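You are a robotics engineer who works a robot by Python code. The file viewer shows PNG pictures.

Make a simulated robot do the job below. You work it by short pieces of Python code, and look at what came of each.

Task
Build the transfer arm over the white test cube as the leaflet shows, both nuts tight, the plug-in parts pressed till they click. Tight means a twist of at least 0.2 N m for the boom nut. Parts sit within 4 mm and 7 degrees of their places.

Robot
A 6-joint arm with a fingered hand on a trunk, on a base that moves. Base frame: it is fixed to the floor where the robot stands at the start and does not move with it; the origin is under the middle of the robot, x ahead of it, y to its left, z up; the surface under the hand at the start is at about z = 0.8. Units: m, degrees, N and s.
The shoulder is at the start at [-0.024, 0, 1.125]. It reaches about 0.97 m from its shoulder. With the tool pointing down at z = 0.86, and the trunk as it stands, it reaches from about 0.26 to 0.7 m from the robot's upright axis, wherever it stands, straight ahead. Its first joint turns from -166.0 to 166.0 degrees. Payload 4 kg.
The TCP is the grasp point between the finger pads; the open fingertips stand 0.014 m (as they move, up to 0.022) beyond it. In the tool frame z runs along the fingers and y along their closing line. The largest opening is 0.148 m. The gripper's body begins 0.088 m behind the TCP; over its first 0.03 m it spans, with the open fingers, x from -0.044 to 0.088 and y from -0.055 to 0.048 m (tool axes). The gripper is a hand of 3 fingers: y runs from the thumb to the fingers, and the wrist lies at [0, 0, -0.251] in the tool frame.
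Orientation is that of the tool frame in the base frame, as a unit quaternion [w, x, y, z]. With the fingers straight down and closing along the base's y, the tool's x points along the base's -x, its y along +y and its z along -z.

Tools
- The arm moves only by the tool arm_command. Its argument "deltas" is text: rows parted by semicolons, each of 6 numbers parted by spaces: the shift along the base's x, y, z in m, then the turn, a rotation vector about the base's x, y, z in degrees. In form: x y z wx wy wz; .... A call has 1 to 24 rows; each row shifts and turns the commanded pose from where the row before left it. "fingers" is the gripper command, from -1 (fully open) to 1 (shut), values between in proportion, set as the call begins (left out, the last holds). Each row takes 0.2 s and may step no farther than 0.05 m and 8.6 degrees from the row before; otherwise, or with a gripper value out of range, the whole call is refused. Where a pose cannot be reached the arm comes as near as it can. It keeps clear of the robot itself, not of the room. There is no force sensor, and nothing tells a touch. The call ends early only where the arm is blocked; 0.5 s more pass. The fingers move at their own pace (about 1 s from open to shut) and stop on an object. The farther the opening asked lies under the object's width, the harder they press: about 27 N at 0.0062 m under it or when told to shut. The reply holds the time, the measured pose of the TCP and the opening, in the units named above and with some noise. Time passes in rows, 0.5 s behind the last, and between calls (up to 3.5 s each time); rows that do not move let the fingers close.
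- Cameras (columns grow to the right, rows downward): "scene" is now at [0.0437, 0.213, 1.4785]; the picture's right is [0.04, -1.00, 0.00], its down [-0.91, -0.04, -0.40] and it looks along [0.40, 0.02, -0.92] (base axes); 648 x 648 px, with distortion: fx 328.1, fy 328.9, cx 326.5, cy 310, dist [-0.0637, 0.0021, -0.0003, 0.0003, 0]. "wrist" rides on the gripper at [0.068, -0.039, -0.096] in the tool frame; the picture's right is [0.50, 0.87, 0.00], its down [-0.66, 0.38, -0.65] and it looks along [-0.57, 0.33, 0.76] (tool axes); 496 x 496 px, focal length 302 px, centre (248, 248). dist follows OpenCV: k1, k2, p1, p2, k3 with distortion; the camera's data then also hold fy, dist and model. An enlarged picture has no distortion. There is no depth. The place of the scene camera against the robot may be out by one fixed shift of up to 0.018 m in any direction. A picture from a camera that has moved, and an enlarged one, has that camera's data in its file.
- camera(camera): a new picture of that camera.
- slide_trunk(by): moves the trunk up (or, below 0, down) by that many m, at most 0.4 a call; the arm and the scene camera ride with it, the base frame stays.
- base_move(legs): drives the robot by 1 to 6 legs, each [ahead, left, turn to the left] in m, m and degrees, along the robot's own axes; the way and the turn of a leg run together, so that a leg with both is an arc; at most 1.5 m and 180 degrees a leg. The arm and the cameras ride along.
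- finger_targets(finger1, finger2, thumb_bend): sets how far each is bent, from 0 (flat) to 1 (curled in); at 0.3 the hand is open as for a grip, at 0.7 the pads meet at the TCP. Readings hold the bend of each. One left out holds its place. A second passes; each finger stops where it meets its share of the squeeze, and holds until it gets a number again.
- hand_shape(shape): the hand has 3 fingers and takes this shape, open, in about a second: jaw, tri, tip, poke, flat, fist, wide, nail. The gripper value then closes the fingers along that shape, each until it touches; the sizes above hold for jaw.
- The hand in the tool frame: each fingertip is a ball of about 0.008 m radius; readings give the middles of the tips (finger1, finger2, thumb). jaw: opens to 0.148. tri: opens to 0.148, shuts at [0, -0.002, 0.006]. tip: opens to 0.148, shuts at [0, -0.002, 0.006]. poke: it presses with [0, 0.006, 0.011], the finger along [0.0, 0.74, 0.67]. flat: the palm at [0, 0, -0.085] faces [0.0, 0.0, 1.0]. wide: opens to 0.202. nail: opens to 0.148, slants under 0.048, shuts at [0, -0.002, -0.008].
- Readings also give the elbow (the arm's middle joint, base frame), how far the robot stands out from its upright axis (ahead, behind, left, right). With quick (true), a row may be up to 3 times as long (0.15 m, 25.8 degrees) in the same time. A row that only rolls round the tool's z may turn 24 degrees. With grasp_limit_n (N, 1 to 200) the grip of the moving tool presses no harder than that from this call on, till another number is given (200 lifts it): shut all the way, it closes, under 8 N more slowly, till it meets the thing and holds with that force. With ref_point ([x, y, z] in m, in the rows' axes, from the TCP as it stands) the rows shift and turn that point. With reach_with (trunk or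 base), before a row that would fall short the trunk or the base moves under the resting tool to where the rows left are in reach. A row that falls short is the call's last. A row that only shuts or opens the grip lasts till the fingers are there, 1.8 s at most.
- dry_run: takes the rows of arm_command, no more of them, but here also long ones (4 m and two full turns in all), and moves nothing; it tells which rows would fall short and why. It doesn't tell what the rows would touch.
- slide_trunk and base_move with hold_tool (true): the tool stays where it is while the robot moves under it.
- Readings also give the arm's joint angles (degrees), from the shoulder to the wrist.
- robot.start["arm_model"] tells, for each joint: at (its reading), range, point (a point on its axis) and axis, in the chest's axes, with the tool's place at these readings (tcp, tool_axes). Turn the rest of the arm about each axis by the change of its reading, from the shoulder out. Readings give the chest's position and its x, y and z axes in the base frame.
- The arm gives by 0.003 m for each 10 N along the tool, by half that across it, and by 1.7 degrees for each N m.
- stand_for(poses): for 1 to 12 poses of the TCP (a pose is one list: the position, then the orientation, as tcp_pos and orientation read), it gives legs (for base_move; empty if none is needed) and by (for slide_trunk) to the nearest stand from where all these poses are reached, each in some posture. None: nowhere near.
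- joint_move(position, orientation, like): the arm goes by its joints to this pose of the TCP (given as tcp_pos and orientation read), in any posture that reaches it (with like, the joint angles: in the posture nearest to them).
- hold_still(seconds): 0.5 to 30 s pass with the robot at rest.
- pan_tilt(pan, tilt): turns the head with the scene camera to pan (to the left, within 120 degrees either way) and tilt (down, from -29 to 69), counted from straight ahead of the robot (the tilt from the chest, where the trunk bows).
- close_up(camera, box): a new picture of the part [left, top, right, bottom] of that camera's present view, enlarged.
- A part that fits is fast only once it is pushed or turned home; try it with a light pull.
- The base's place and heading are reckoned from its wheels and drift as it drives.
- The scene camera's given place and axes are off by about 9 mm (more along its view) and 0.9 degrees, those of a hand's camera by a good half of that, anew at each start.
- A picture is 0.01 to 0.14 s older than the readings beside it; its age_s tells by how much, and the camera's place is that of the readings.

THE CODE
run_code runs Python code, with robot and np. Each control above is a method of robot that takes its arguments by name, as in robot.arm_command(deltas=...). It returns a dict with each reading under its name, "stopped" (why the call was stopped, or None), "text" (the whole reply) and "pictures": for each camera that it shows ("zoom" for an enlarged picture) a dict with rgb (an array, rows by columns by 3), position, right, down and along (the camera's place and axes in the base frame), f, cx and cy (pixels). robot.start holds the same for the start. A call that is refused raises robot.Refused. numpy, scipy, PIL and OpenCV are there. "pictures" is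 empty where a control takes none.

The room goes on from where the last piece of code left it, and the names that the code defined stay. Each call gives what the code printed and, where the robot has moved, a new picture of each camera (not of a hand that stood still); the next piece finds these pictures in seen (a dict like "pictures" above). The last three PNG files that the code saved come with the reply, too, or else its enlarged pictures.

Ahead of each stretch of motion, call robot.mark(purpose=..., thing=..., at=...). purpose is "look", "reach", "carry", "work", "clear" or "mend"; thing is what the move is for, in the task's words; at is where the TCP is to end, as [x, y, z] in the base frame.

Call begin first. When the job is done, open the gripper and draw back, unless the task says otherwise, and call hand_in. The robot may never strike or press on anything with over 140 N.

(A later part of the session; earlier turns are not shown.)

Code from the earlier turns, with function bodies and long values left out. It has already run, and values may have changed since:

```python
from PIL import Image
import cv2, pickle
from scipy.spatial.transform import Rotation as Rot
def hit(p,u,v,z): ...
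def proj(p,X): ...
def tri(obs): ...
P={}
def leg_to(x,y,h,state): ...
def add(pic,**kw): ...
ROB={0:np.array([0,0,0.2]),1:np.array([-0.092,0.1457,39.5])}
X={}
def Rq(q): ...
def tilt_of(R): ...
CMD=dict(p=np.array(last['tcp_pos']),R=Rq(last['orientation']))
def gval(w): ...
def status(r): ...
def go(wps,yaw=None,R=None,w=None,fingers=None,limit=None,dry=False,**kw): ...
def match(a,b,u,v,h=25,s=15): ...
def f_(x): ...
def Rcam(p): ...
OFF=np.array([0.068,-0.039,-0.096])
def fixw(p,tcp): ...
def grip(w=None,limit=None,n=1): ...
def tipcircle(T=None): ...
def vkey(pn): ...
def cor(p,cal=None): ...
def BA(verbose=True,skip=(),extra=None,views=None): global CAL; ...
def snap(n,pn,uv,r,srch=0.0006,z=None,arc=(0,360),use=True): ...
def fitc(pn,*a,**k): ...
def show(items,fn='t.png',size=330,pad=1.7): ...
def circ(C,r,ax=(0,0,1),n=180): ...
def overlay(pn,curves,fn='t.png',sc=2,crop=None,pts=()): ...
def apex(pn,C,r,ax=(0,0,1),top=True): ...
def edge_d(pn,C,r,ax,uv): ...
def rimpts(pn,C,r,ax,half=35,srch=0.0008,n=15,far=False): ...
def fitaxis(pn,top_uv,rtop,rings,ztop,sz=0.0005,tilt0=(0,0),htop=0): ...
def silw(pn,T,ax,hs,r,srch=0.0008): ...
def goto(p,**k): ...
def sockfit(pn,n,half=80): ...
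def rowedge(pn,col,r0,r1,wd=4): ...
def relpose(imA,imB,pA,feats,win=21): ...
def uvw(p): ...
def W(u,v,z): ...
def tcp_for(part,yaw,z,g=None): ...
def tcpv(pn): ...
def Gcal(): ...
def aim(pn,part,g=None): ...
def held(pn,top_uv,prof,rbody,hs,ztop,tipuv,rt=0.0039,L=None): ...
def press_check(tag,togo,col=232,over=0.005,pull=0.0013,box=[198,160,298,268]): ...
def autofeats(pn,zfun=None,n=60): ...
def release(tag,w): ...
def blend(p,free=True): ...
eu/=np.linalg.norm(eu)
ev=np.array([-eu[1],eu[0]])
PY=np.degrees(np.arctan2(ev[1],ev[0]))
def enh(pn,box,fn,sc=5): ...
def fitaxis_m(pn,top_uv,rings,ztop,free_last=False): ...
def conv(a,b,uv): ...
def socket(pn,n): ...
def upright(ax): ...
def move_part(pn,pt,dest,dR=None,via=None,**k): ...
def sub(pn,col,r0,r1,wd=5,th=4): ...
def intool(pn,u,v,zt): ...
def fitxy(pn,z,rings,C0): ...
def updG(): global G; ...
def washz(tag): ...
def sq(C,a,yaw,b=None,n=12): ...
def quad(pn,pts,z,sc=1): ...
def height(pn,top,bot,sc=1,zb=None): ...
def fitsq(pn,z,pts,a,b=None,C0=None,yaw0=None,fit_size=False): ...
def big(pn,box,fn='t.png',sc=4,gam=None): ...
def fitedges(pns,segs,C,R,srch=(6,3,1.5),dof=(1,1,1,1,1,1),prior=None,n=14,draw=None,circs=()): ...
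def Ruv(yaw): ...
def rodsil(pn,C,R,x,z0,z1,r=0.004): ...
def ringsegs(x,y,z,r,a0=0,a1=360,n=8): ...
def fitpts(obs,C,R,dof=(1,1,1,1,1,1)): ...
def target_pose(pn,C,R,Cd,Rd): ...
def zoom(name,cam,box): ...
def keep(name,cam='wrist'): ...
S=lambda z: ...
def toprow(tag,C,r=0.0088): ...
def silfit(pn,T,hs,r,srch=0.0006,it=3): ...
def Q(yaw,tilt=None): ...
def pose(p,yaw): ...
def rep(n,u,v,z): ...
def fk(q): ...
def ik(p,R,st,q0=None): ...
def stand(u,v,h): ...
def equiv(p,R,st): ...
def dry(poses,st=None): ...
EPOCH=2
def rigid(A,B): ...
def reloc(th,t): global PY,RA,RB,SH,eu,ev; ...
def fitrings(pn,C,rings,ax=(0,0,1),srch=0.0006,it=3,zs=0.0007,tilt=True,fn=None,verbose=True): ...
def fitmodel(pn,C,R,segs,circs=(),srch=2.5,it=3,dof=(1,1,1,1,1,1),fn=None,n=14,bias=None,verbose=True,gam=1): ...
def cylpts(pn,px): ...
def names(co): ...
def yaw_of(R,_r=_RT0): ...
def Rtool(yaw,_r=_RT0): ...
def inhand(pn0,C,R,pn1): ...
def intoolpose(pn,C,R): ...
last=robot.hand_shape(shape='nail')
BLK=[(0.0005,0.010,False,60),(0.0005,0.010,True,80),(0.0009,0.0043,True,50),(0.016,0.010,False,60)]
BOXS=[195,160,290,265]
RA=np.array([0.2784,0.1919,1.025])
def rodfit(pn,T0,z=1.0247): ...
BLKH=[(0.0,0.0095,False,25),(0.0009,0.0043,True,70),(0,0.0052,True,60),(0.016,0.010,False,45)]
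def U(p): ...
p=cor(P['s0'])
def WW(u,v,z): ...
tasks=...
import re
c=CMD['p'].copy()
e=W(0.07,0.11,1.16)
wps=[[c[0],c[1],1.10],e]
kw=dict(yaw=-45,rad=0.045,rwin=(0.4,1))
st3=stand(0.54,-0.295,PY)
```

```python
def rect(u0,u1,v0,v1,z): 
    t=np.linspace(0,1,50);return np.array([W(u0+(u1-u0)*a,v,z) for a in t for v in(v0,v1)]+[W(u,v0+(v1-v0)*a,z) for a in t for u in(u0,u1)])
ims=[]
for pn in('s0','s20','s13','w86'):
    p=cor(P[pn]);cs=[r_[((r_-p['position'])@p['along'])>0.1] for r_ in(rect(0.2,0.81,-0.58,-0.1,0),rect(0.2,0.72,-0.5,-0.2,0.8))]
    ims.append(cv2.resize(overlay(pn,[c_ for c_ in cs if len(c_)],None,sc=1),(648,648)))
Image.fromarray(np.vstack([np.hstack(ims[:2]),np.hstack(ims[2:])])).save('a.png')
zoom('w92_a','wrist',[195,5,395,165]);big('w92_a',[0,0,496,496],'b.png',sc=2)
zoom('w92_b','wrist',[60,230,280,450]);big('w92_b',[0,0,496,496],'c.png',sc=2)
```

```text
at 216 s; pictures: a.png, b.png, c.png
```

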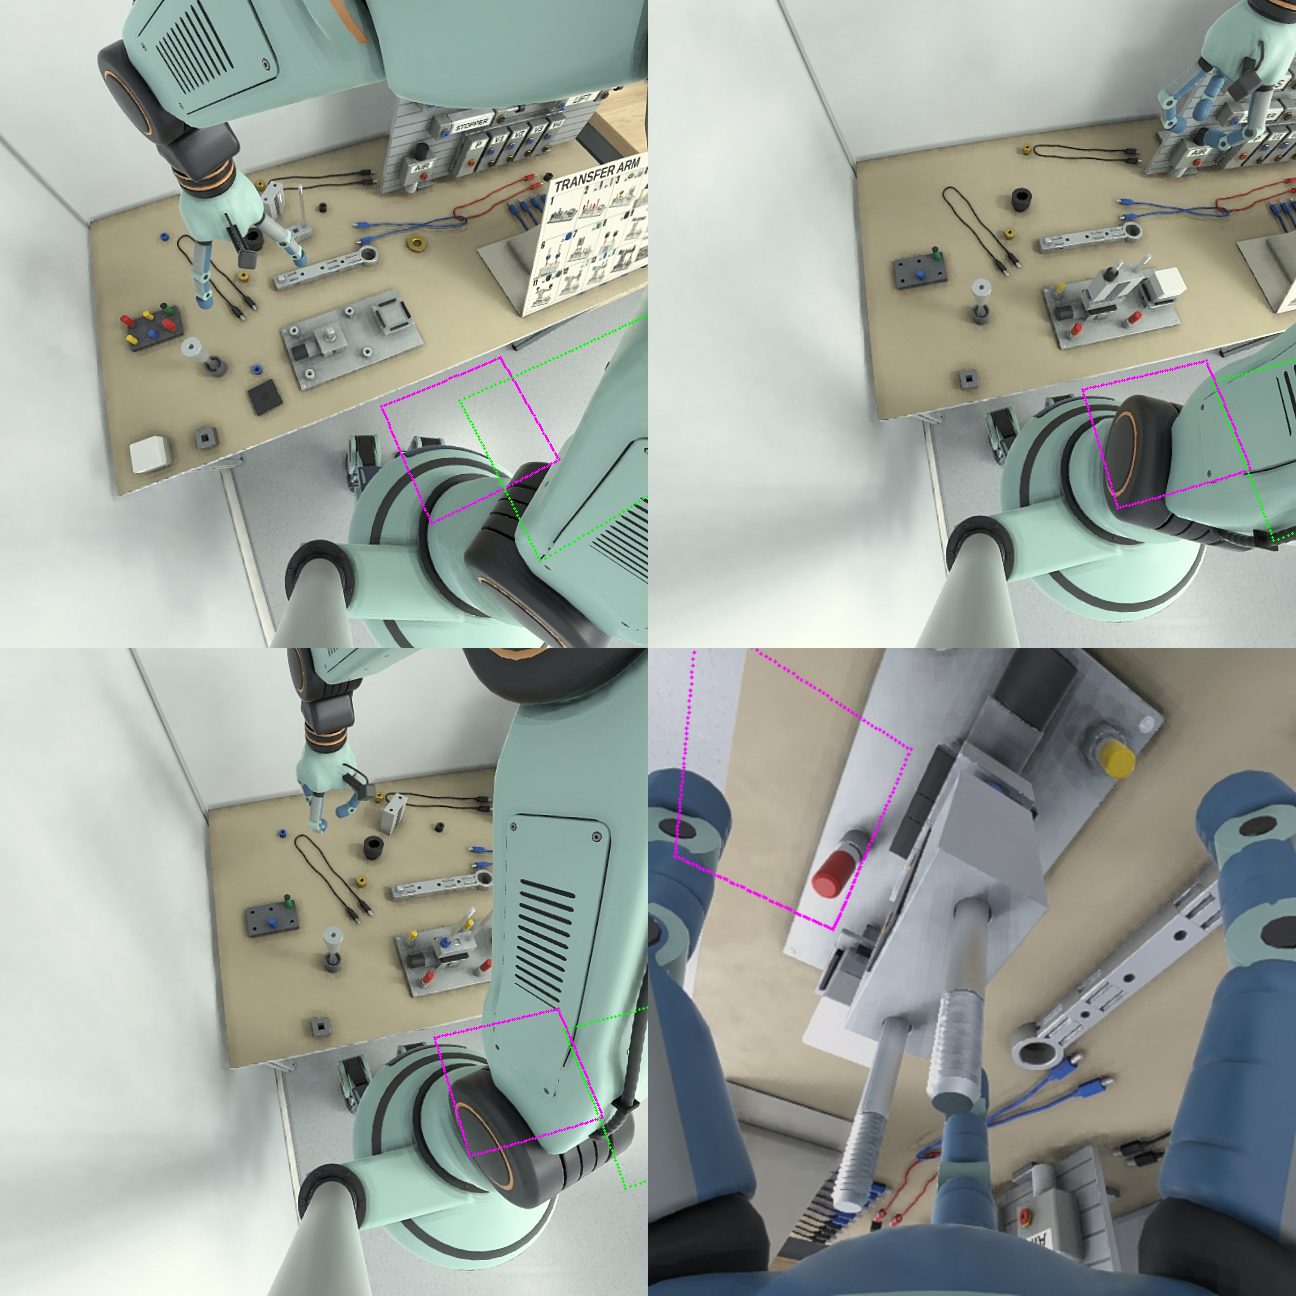

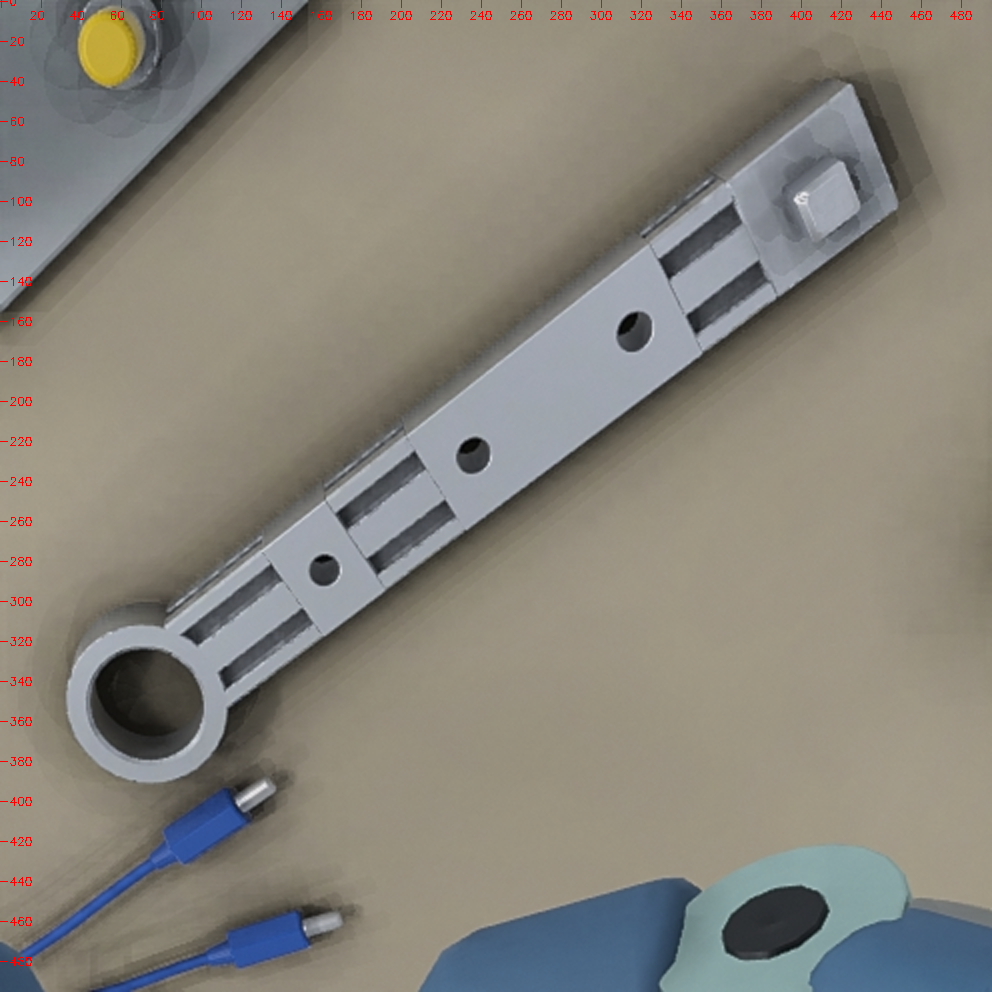

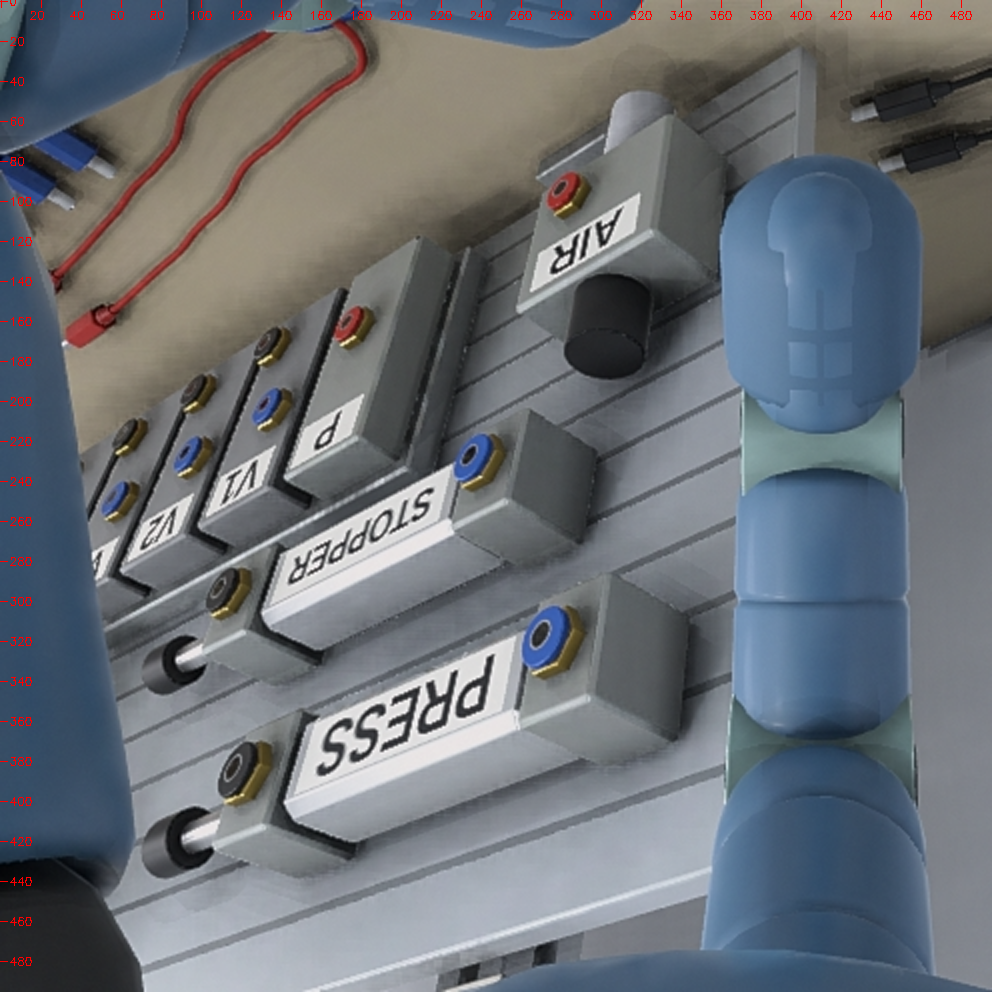

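```python
add('w92_a',boomH1=(317,165.5),boomH2=(236.5,227.5),boomH3=(162.5,285))
def drive(legs,**k):
    global last,EPOCH
    r0=np.array(last['robot x, y, heading']);t0=np.array(last['tcp_pos']);Rq0=Rq(last['orientation'])
    last=robot.base_move(legs=legs,**k);r1=np.array(last['robot x, y, heading'])
    EPOCH+=1;ROB[EPOCH]=r1
    if not k.get('hold_tool'):
        Rz=Rot.from_euler('z',r1[2]-r0[2],degrees=True)
        CMD['p']=Rz.apply(CMD['p']-np.r_[r0[:2],0])+np.r_[r1[:2],0];CMD['R']=Rz*CMD['R']
    print(last['stopped'],r1,U(np.r_[r1[:2],0]),'hand',U(CMD['p']));status(last)
drive([[-0.047,-0.645,0]])
keep('w93');keep('s21','scene')
Image.fromarray(cv2.resize(P['w93']['rgb'],None,fx=2,fy=2,interpolation=cv2.INTER_CUBIC)).save('a.png')
```

```text
None [ 0.2094 -0.3876 23.1   ] [ 0.527 -0.294  0.   ] hand [0.709 0.061 1.16 ]
tcp [ 0.6099 -0.41    1.1567] err mm [ 2.9  3.7 -3.3] yaw -45.28 tilt [0.26 0.02] roterr [ 0.02 -0.26  0.52] w 0.0324 stopped None
at 222 s; pictures: scene, wrist, a.png
```

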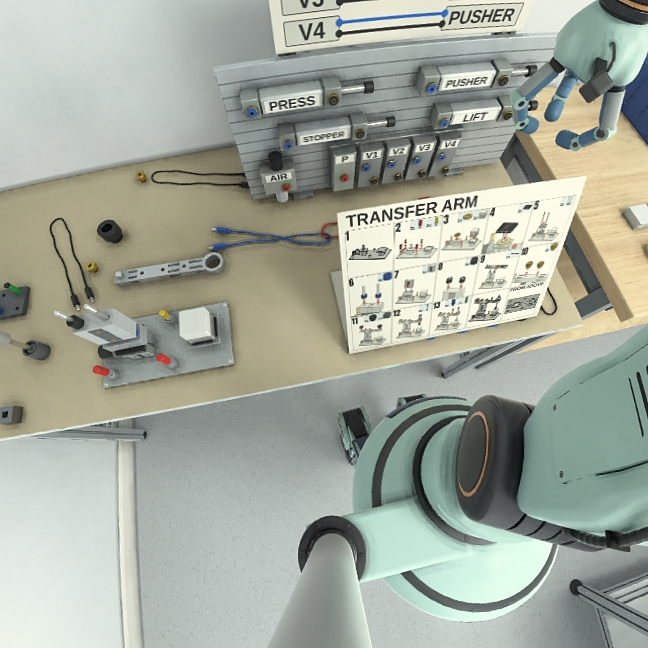

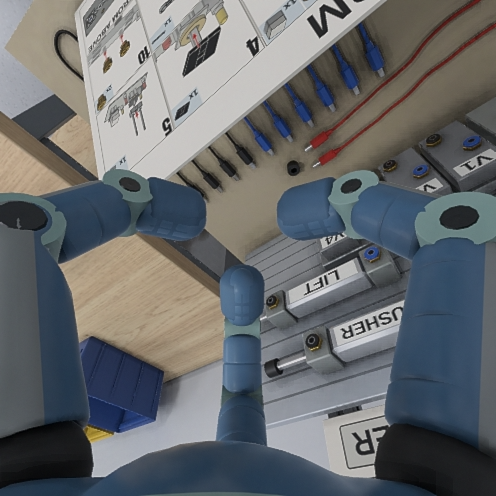

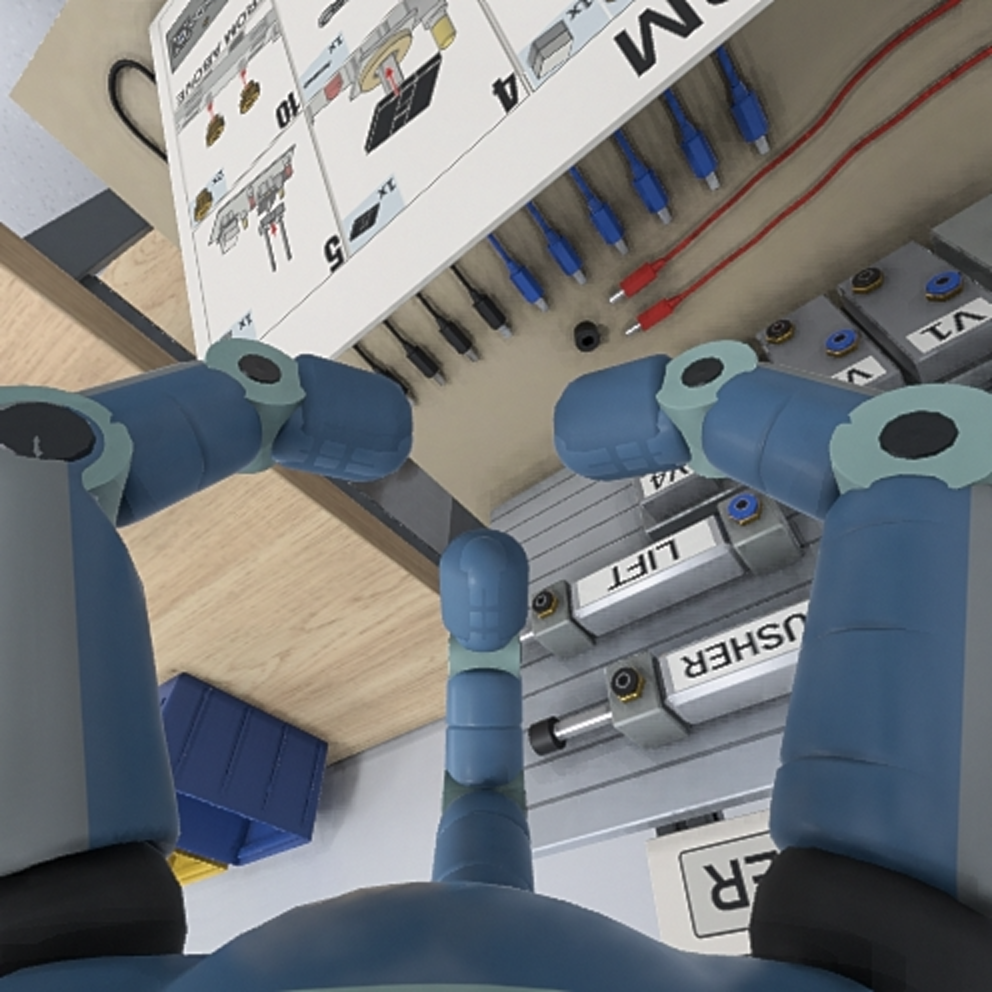

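```python
zoom('w93_a','wrist',[245,110,345,210]);big('w93_a',[0,0,496,496],'a.png',sc=2)
zoom('s21_a','scene',[330,50,560,230]);Image.fromarray(cv2.resize(P['s21_a']['rgb'],None,fx=1.5,fy=1.5,interpolation=cv2.INTER_CUBIC)).save('b.png')
pw,ps=cor(P['w93']),cor(P['s21'])
for n,a,b in[('LIFT blue',(371.5,253.5),(444,122.5)),('LIFT black',(272,301),(507,115)),('PUSHER black',(313,342),(506,80)),('V1 blue',(471,143),(367.5,167)),('V1 black',(433,140),(374,181)),('V2 blue',(420,170.5),(392.5,163)),('V2 black',(389,165.5),(397.5,176))]:
    t_,r_=tri([(pw,*a),(ps,*b)]);print(n,U(t_),np.round(r_*1e3,1))
print('other leg',U(hit(ps,577,586,0)))
for q in[(338,213),(586,177)]:
    print('leaf top',[U(hit(ps,*q,z)) for z in(1.04,1.06,1.08)])
print('leaf top wrist',[[U(hit(pw,*q,z)) for z in(1.04,1.06,1.08)] for q in[(180,172),(375,12)]])
print('leaf bottom',U(hit(ps,351,352,0.7985)),U(hit(ps,538,318,0.7985)))
```

```text
LIFT blue [0.694 0.284 0.993] [1.4 1.4]
LIFT black [0.844 0.29  0.987] [1.7 1.7]
PUSHER black [0.786 0.275 1.08 ] [0.9 0.9]
V1 blue [0.541 0.28  0.906] [1.2 1.2]
V1 black [0.563 0.284 0.855] [0.8 0.8]
V2 blue [0.6   0.281 0.905] [2. 2.]
V2 black [0.623 0.286 0.854] [2.7 2.7]
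other leg [ 1.158 -1.001  0.   ]
leaf top [array([0.423, 0.071, 1.04 ]), array([0.419, 0.056, 1.06 ]), array([0.416, 0.041, 1.08 ])]
leaf top [array([0.864, 0.064, 1.04 ]), array([0.839, 0.049, 1.06 ]), array([0.814, 0.034, 1.08 ])]
leaf top wrist [[array([0.769, 0.056, 1.04 ]), array([0.759, 0.051, 1.06 ]), array([0.748, 0.046, 1.08 ])], [array([0.609, 0.057, 1.04 ]), array([0.614, 0.052, 1.06 ]), array([0.618, 0.047, 1.08 ])]]
leaf bottom [ 0.42  -0.093  0.798] [ 0.841 -0.107  0.798]
at 222 s; pictures: a.png, b.png
```

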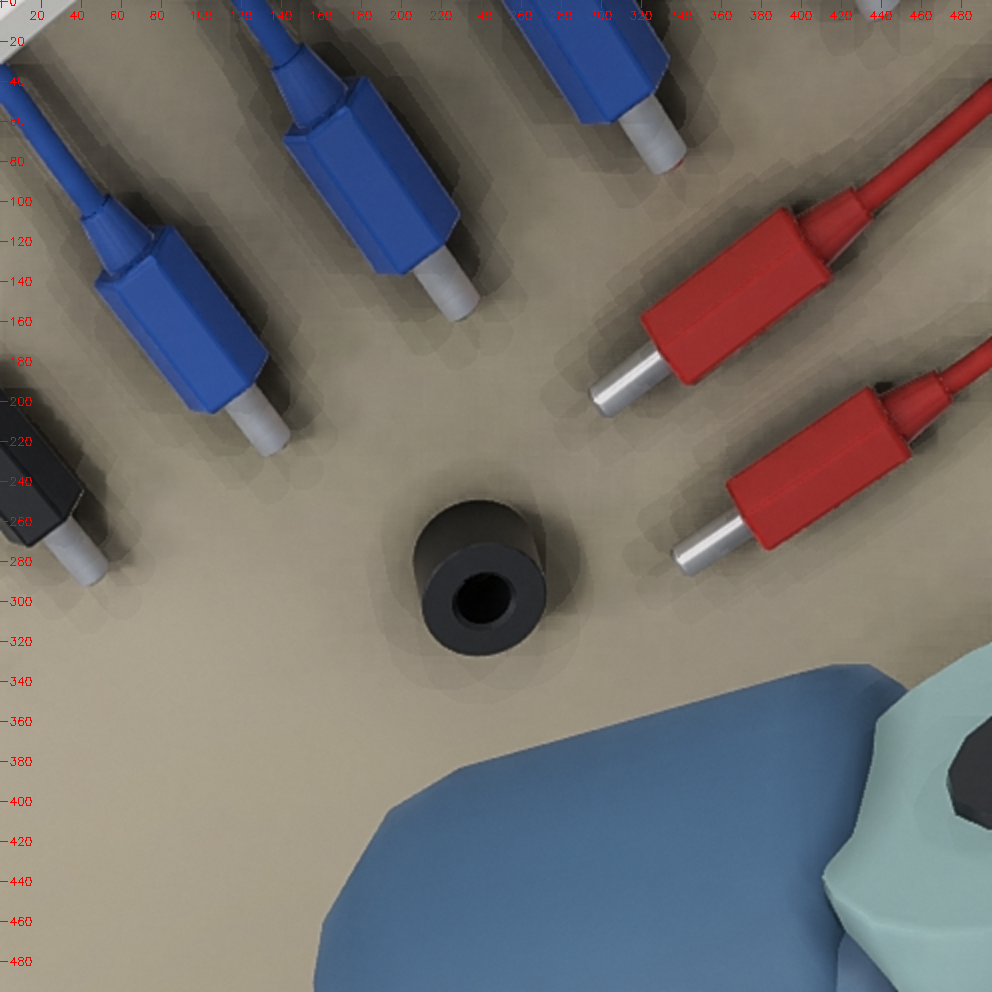

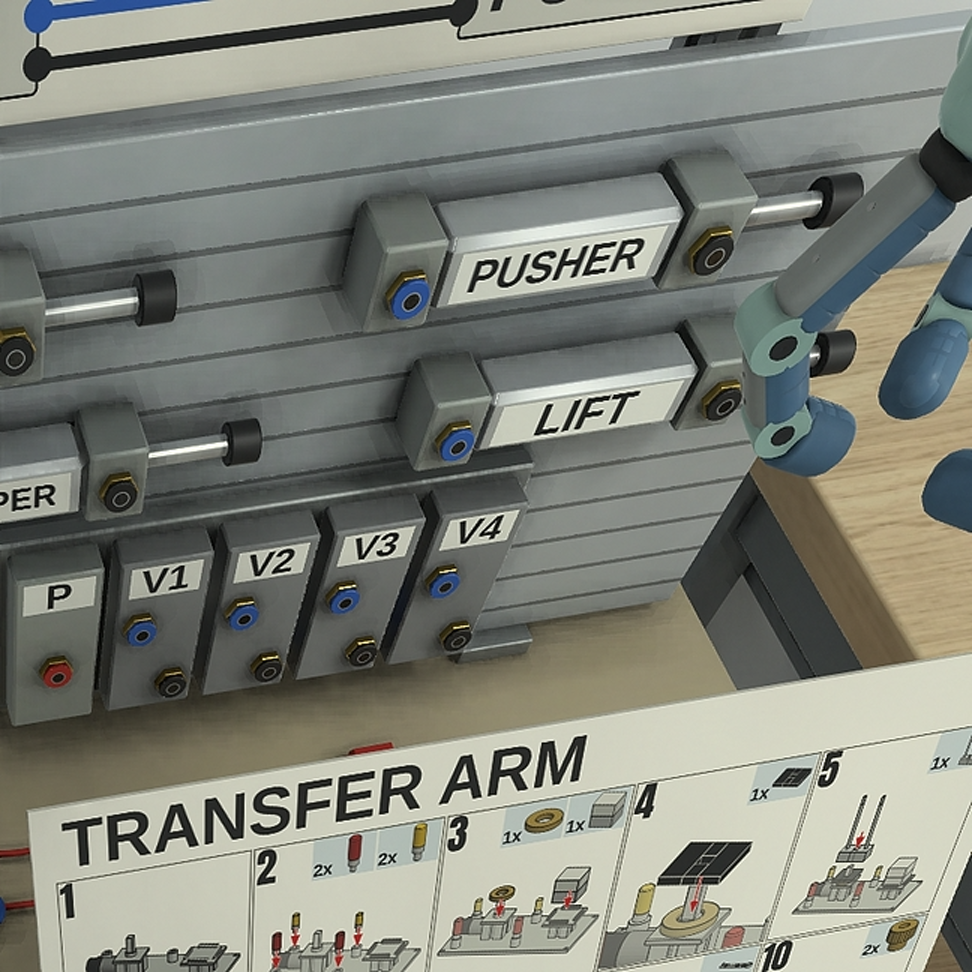

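```python
pn='w93_a';p=cor(P[pn])
Ck,_=fitrings(pn,hit(p,242,300,0.8147),BLK,tilt=False,zs=0.0003);k2=Ck;print(U(k2),U(X['blk2']))
for n,q in[('red a tip',(299,202)),('red a body',(333,174)),('red b tip',(340,282)),('red b body',(373,257)),('blue1',(140,222)),('blue2',(234,155)),('blue3',(337,81)),('black',(49,288))]:
    d=(uvw(hit(p,*q,0.805))-uvw(k2))[:2];print(n,np.round(d*1e3),'r %.0f ang %.0f'%(np.hypot(*d)*1e3,np.degrees(np.arctan2(d[1],d[0]))%360))
zoom('s21_b','scene',[495,0,648,160]);big('s21_b',[0,0,648,648],'a.png',sc=1)
# draw a simple hand model on earlier pictures to size the wrist
def handrings(t,R): return [circ(t+R.apply([0,0,-h]),r,-R.apply([0,0,1.0])+[1e-9,0,0],60) for h,r in[(0.04,0.065),(0.11,0.05),(0.16,0.035),(0.21,0.045),(0.251,0.055)]]
t1=overlay('s13',handrings(tcpv('w72'),P['w72']['Rt']),None,sc=4,crop=[260,0,400,200])
t2=overlay('s11',handrings(cor(P['w69'])['position']-P['w69']['Rt'].apply(OFF),P['w69']['Rt']),None,sc=4,crop=[440,60,580,260])
Image.fromarray(np.hstack([t1,t2])).save('b.png')
```

```text
C [ 0.7699 -0.3794  0.8147] tilt [-0.  0.] mad px 0.22 bottom [ 0.7699 -0.3794  0.7987]
[0.743 0.224 0.815] [0.74  0.233 0.815]
red a tip [-31. -12.] r 33 ang 202
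red a body [-43. -13.] r 46 ang 197
red b tip [-27.  19.] r 33 ang 144
red b body [-39.  18.] r 43 ang 155
blue1 [ 12. -38.] r 40 ang 288
blue2 [-23. -38.] r 44 ang 239
blue3 [-59. -37.] r 70 ang 212
black [ 49. -38.] r 62 ang 322
at 222 s; pictures: a.png, b.png
```

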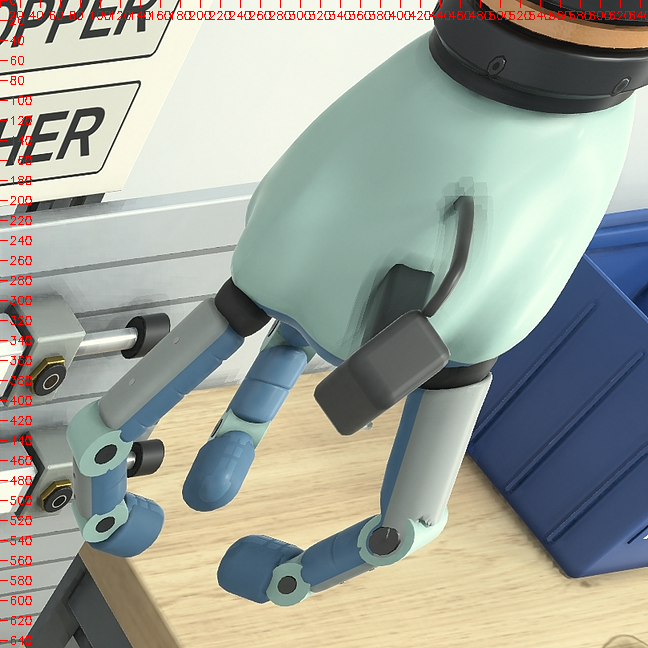

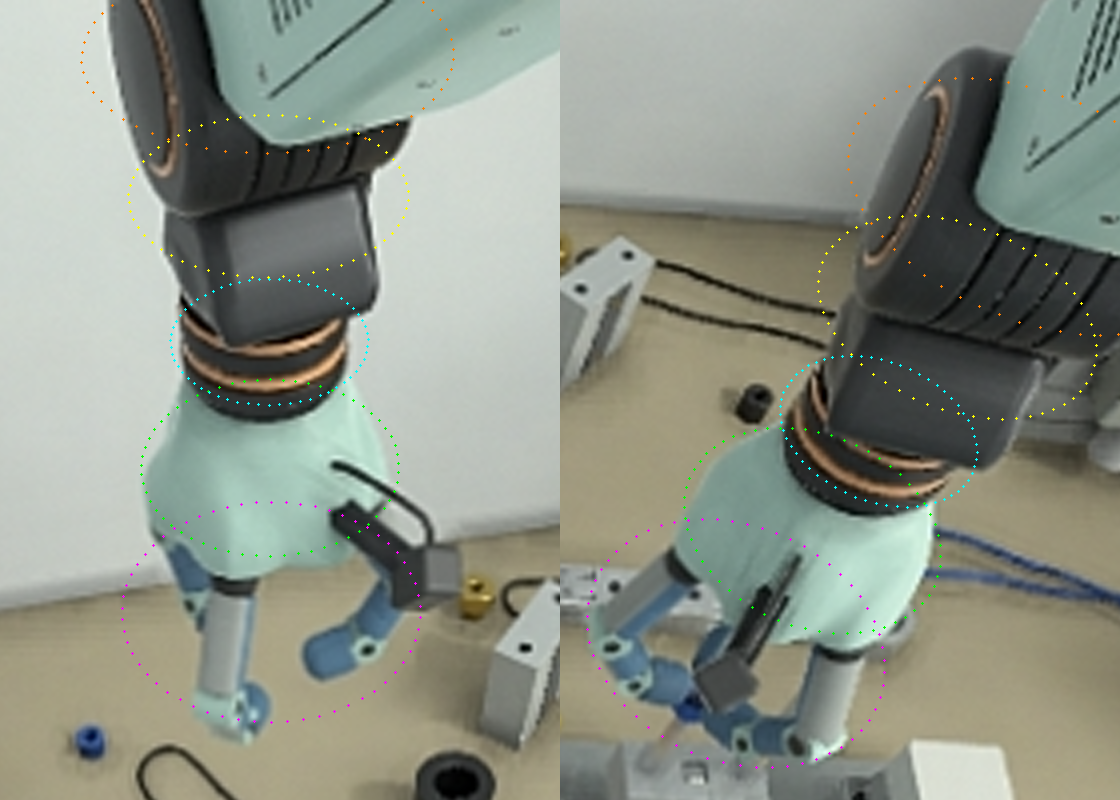

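```python
pw,ps=cor(P['w93']),cor(P['s21_b']);Ri=P['w93']['Rt'].inv()
for n,a,b,ang in[('thumb DIP',(129,184.5),(287,585),-90),('thumb PIP',(22,215),(385,540),-90),('f1 DIP',(351,185.5),(104,524),30),('f1 PIP',(457,217),(104,452),30)]:
    t_,r_=tri([(pw,*a),(ps,*b)]);q=Rot.from_euler('z',-ang,degrees=True).apply(Ri.apply(t_-tcpv('w93')));print(n,'radial, side, z',np.round(q*1e3,1),np.round(r_*1e3,1))
print(last['fingertips'])
# profile of the thumb in its own plane, from the wrist picture
zoom('w93_b','wrist',[0,130,230,360]);p=cor(P['w93_b']);t0=tcpv('w93');Rt=P['w93']['Rt']
cur=[[t0+Rt.apply([0,-r/1e3,z/1e3]) for r in np.arange(10,80,0.7)] for z in(-10,0,5,10,15)]+[[t0+Rt.apply([0,-r/1e3,z/1e3]) for r in(20,30,40,50,60) for z in np.arange(-10,15,0.7)]]
overlay('w93_b',cur,'a.png')
```

```text
thumb DIP radial, side, z [ 45.   10.9 -14.3] [1.1 1.1]
thumb PIP radial, side, z [ 60.4  13.3 -44.8] [0.3 0.3]
f1 DIP radial, side, z [ 46.3  -7.2 -12.2] [1.2 1.2]
f1 PIP radial, side, z [ 63.4  -6.8 -41.5] [1.2 1.2]
[[0.0209, 0.0119, -0.0082], [-0.022, 0.0125, -0.008], [-0.0006, -0.0234, -0.0074]]
at 222 s; pictures: a.png
```

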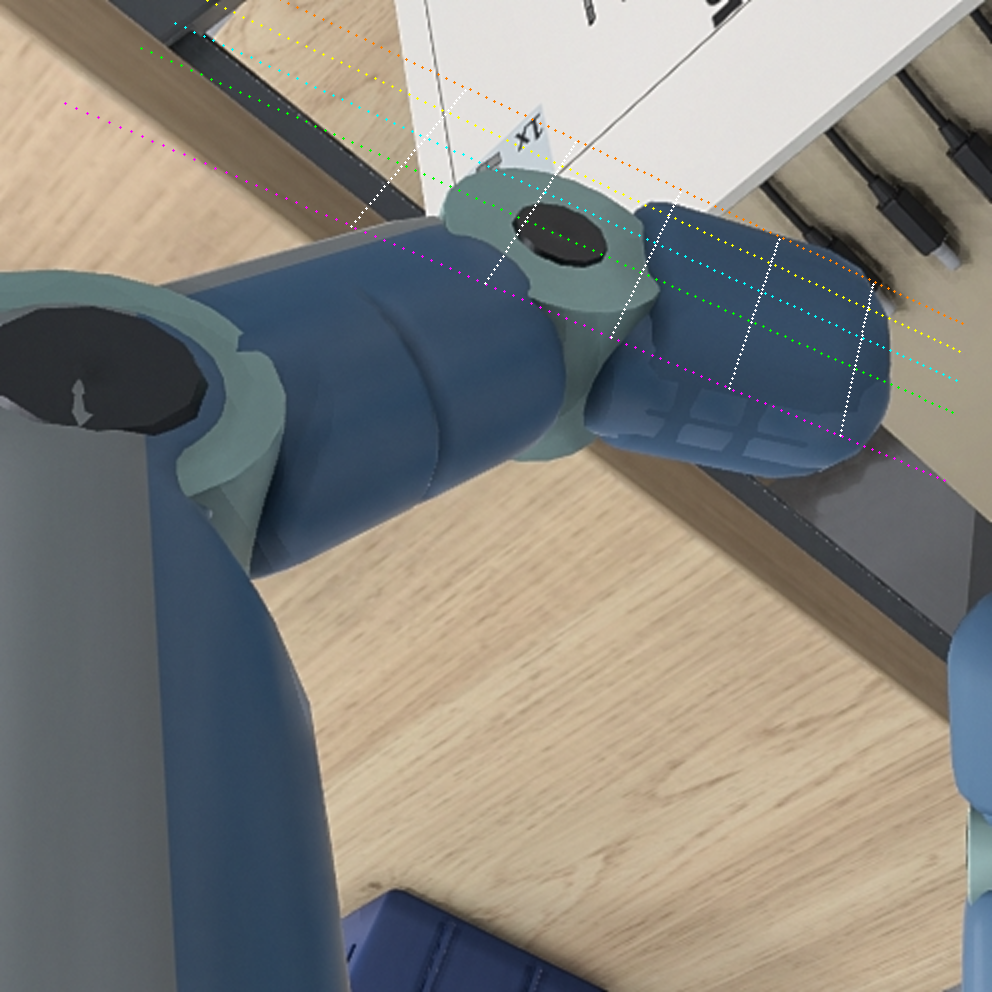

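```python
pn='w93_a';dcorr=np.array([0.0015,0.0045,0])
CMD['p']=CMD['p']+dcorr;CMD['R']=Rot.from_euler('z',0.45,degrees=True)*CMD['R']
k2=Ck+dcorr*0.6
EV=np.r_[ev,0];EU=np.r_[eu,0]
Rl=Rot.from_rotvec(np.radians(6)*EU)*Rtool(-40.5);print('tool z in uv',U(W(0,0,0)+Rl.apply([0,0,1])))
robot.mark(purpose='reach',thing='black spacer',at=[k2[0],k2[1],0.813])
h1=np.r_[k2[:2],0]-0.028*EV;e=np.r_[k2[:2],0.845]-0.012*EV
wps=[h1+[0,0,1.15],h1+[0,0,0.90],e];kw=dict(R=Rl,rad=[0.06,0.03],rwin=(0,0.3),vmax=0.035)
go(wps,dry=True,**kw);go(wps,w=0.03,**kw)
pn='w94_a';zoom(pn,'wrist',[185,115,305,255])
Ck,_=fitrings(pn,k2,BLK,tilt=False,zs=0.003,srch=0.004,it=5,fn='b.png');print(aim(pn,Ck)*1e3)
keep('w94');Image.fromarray(cv2.resize(P['w94']['rgb'],None,fx=2,fy=2,interpolation=cv2.INTER_CUBIC)).save('a.png')
zoom('s22_a','scene',[400,60,560,220]);Image.fromarray(P['s22_a']['rgb']).save('c.png')
```

```text
tool z in uv [-0.     0.105 -0.995]
15 every row is in reach
tcp [ 0.7616 -0.3842  0.8411] err mm [ 1.8 -2.7 -3.9] yaw -40.81 tilt [5.62 2.31] roterr [-0.05 -0.12 -0.19] w 0.029 stopped None
C [ 0.7703 -0.3769  0.8155] tilt [-0.  0.] mad px 0.27 bottom [ 0.7703 -0.3769  0.7995]
[  8.8849   5.4855 -28.3341]
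at 225 s; pictures: scene, wrist, b.png, a.png, c.png
```

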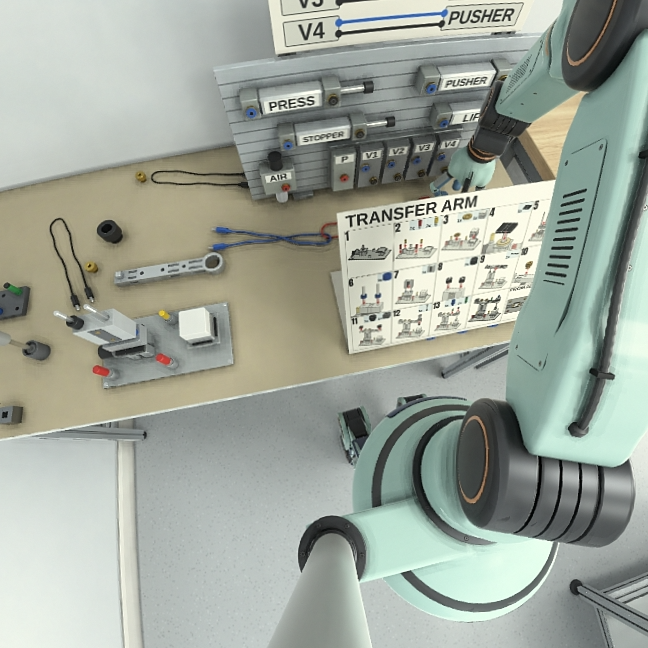

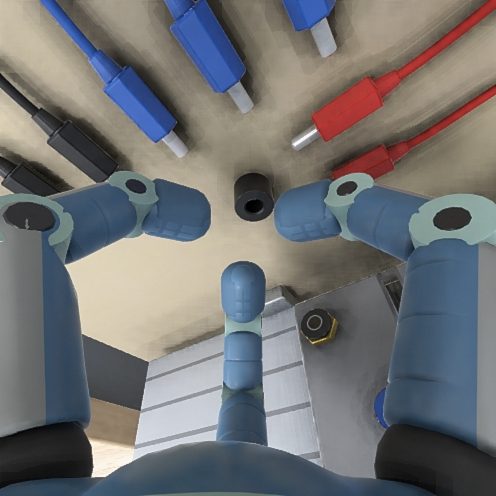

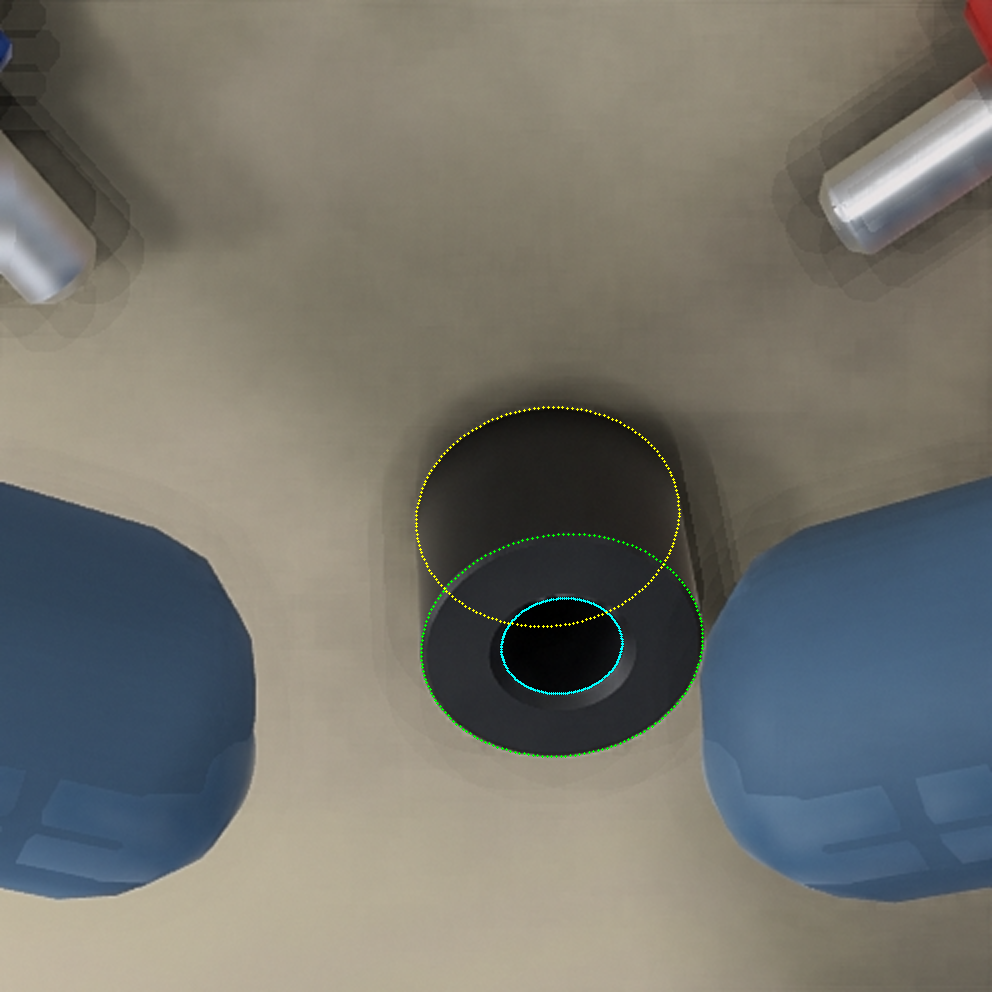

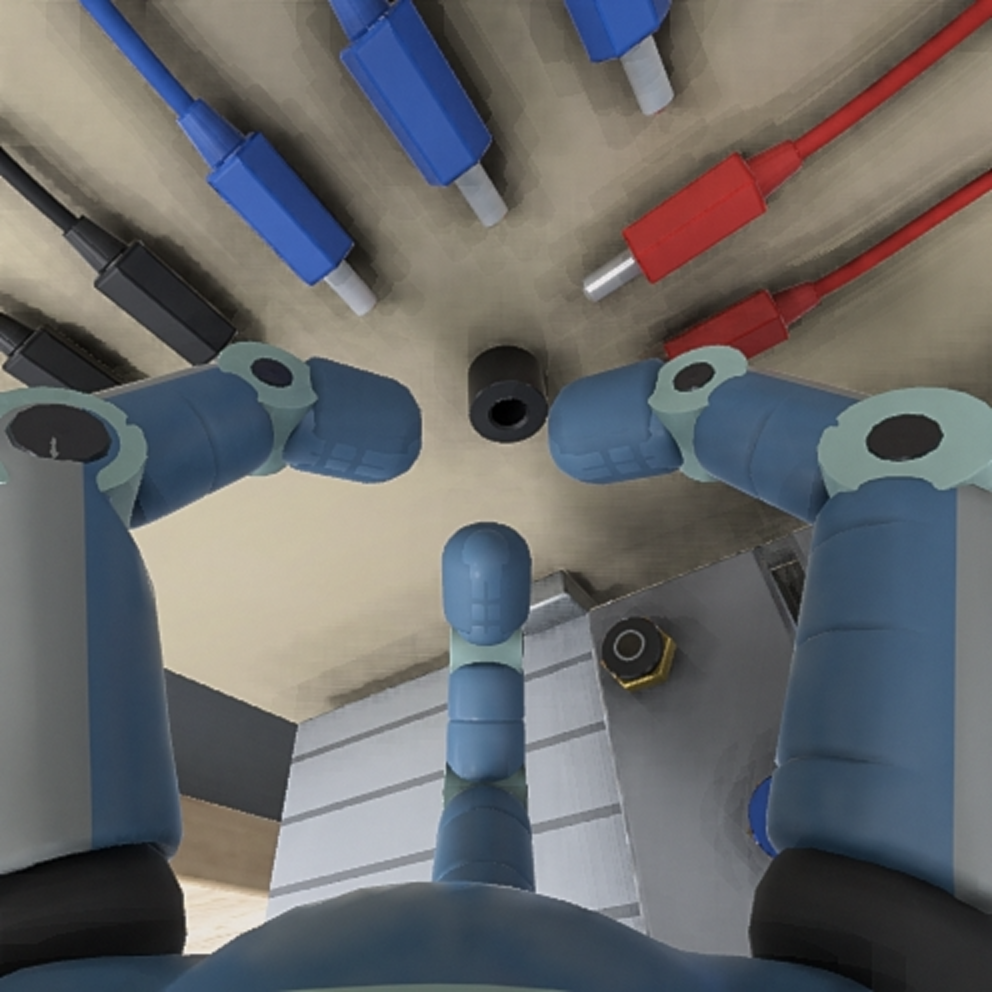

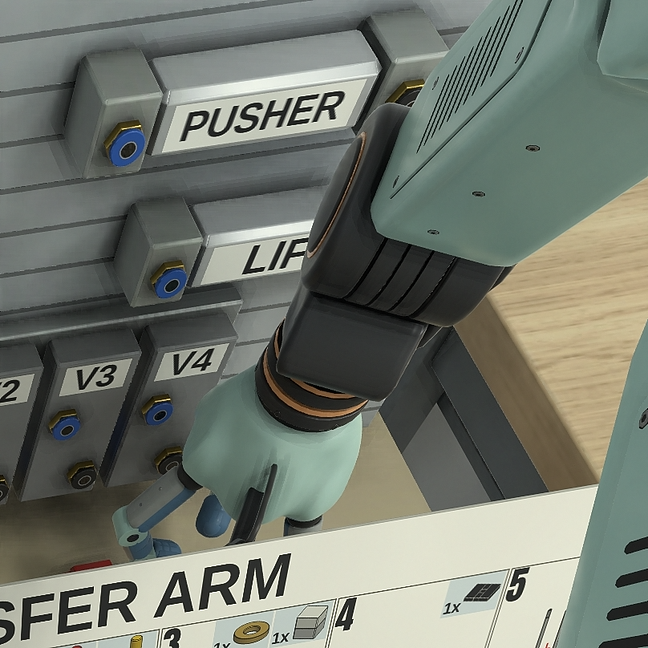

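```python
t_,r_=tri([(cor(P['w94']),315,322),(cor(P['s22_a']),168,462)]);print('V4 port from spacer',np.round((uvw(t_)-uvw(Ck))*1e3),r_)
d=aim(pn,Ck)-0.0006*EV;c=CMD['p']+[d[0],d[1],0]
go([c+[0,0,-0.007],c+[0,0,d[2]-0.0015]],vmax=0.008,v0=0.006,v1=0.004,rad=0.005)
keep('w95')
grip(limit=6)
zoom('w96_a','wrist',BOXS);big('w96_a',[0,0,496,496],'a.png',sc=2,gam=0.6)
```

```text
V4 port from spacer [ 2. 60. 37.] [0.0002 0.0002]
tcp [ 0.7675 -0.3772  0.8127] err mm [-0.6 -1.  -2.5] yaw -40.81 tilt [5.62 2.31] roterr [-0.05 -0.12 -0.19] w 0.029 stopped None
tcp [ 0.7675 -0.377   0.813 ] err mm [-0.6 -0.8 -2.2] yaw -40.81 tilt [5.62 2.31] roterr [-0.05 -0.12 -0.19] w 0.0137 stopped None
tips [[0.0133, 0.0074, -0.0081], [-0.013, 0.0074, -0.0076], [0.0005, -0.014, -0.0095]] bend [0.72, 0.71, 0.59]
at 228 s; pictures: scene, wrist, a.png
```

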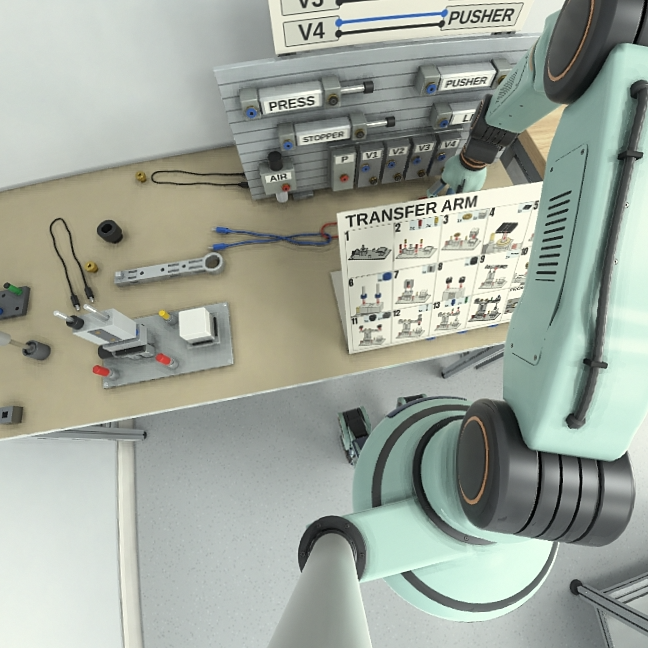

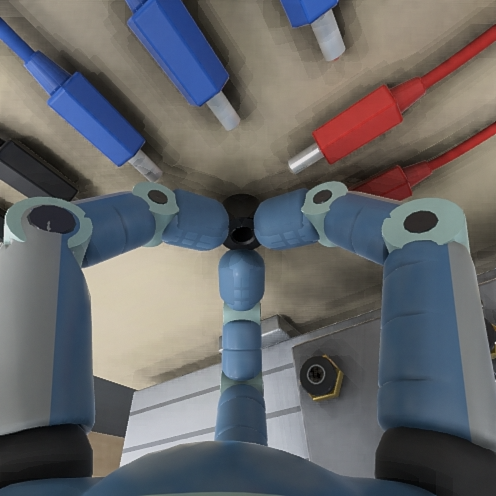

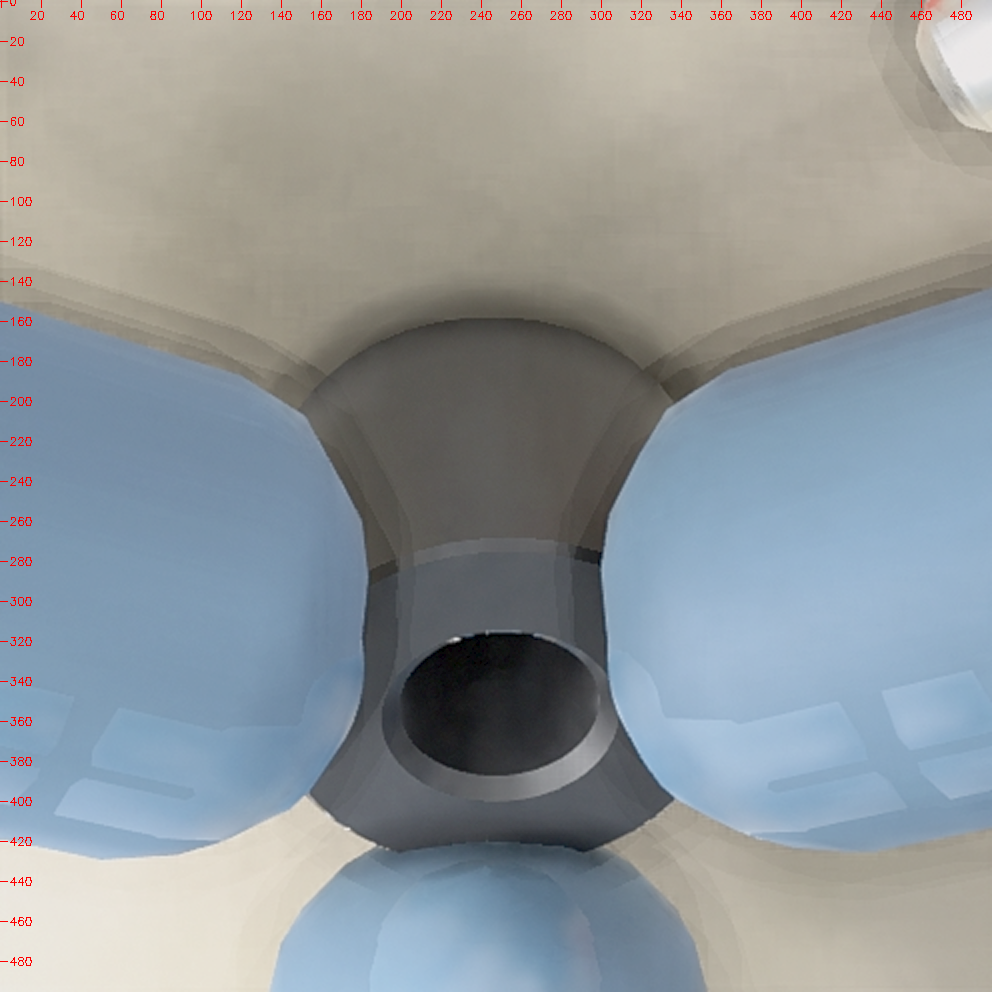

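```python
pn='w96_a'
Ck1,ak1=fitrings(pn,hit(cor(P[pn]),250,357,tcpv(pn)[2]+0.0015),BLKH,zs=0.0005,tilt=False)
kt=P[pn]['Rt'].inv().apply(Ck1-tcpv(pn));print(kt*1e3)
robot.mark(purpose='carry',thing='black spacer',at=[RA[0],RA[1],0.988])
c=CMD['p'].copy();h1=np.r_[c[:2],0]-0.028*EV;e=W(0.60,0.015,1.14)
wps=[c+[0,0,0.03],h1+[0,0,0.90],h1+[0,0,1.17],e]
kw=dict(R=Rot.from_euler('z',64,degrees=True)*CMD['R'],rad=[0.015,0.03,0.05],rwin=(0.58,1),v0=0.008,acc=0.009,vmax=0.04)
go(wps,dry=True,**kw);go(wps,**kw)
pn='w97_a';zoom(pn,'wrist',BOXS)
Ck2,ak2=fitrings(pn,tcpv(pn)+P[pn]['Rt'].apply(kt),BLKH,zs=0.0005,fn='b.png',srch=0.0009);print('hand lean',-tilt_of(P[pn]['Rt']))
keep('s23','scene');zoom('s23_a','scene',[70,215,250,395])
```

```text
C [ 0.7687 -0.3766  0.8148] tilt [-0.  0.] mad px 0.77 bottom [ 0.7687 -0.3766  0.7988]
[-0.0463  0.4054 -0.4749]
26 every row is in reach
tcp [ 0.5219 -0.3347  1.1378] err mm [ 0.2 -3.1 -2.2] yaw 23.31 tilt [0.45 6.28] roterr [ 0.3  -0.18 -0.06] w 0.0137 stopped None
C [ 0.5232 -0.3314  1.1374] tilt [ 6.05 -1.  ] mad px 0.5 bottom [ 0.5215 -0.3311  1.1215]
hand lean [-0.4539 -6.2862]
at 234 s; pictures: scene, wrist, b.png
```

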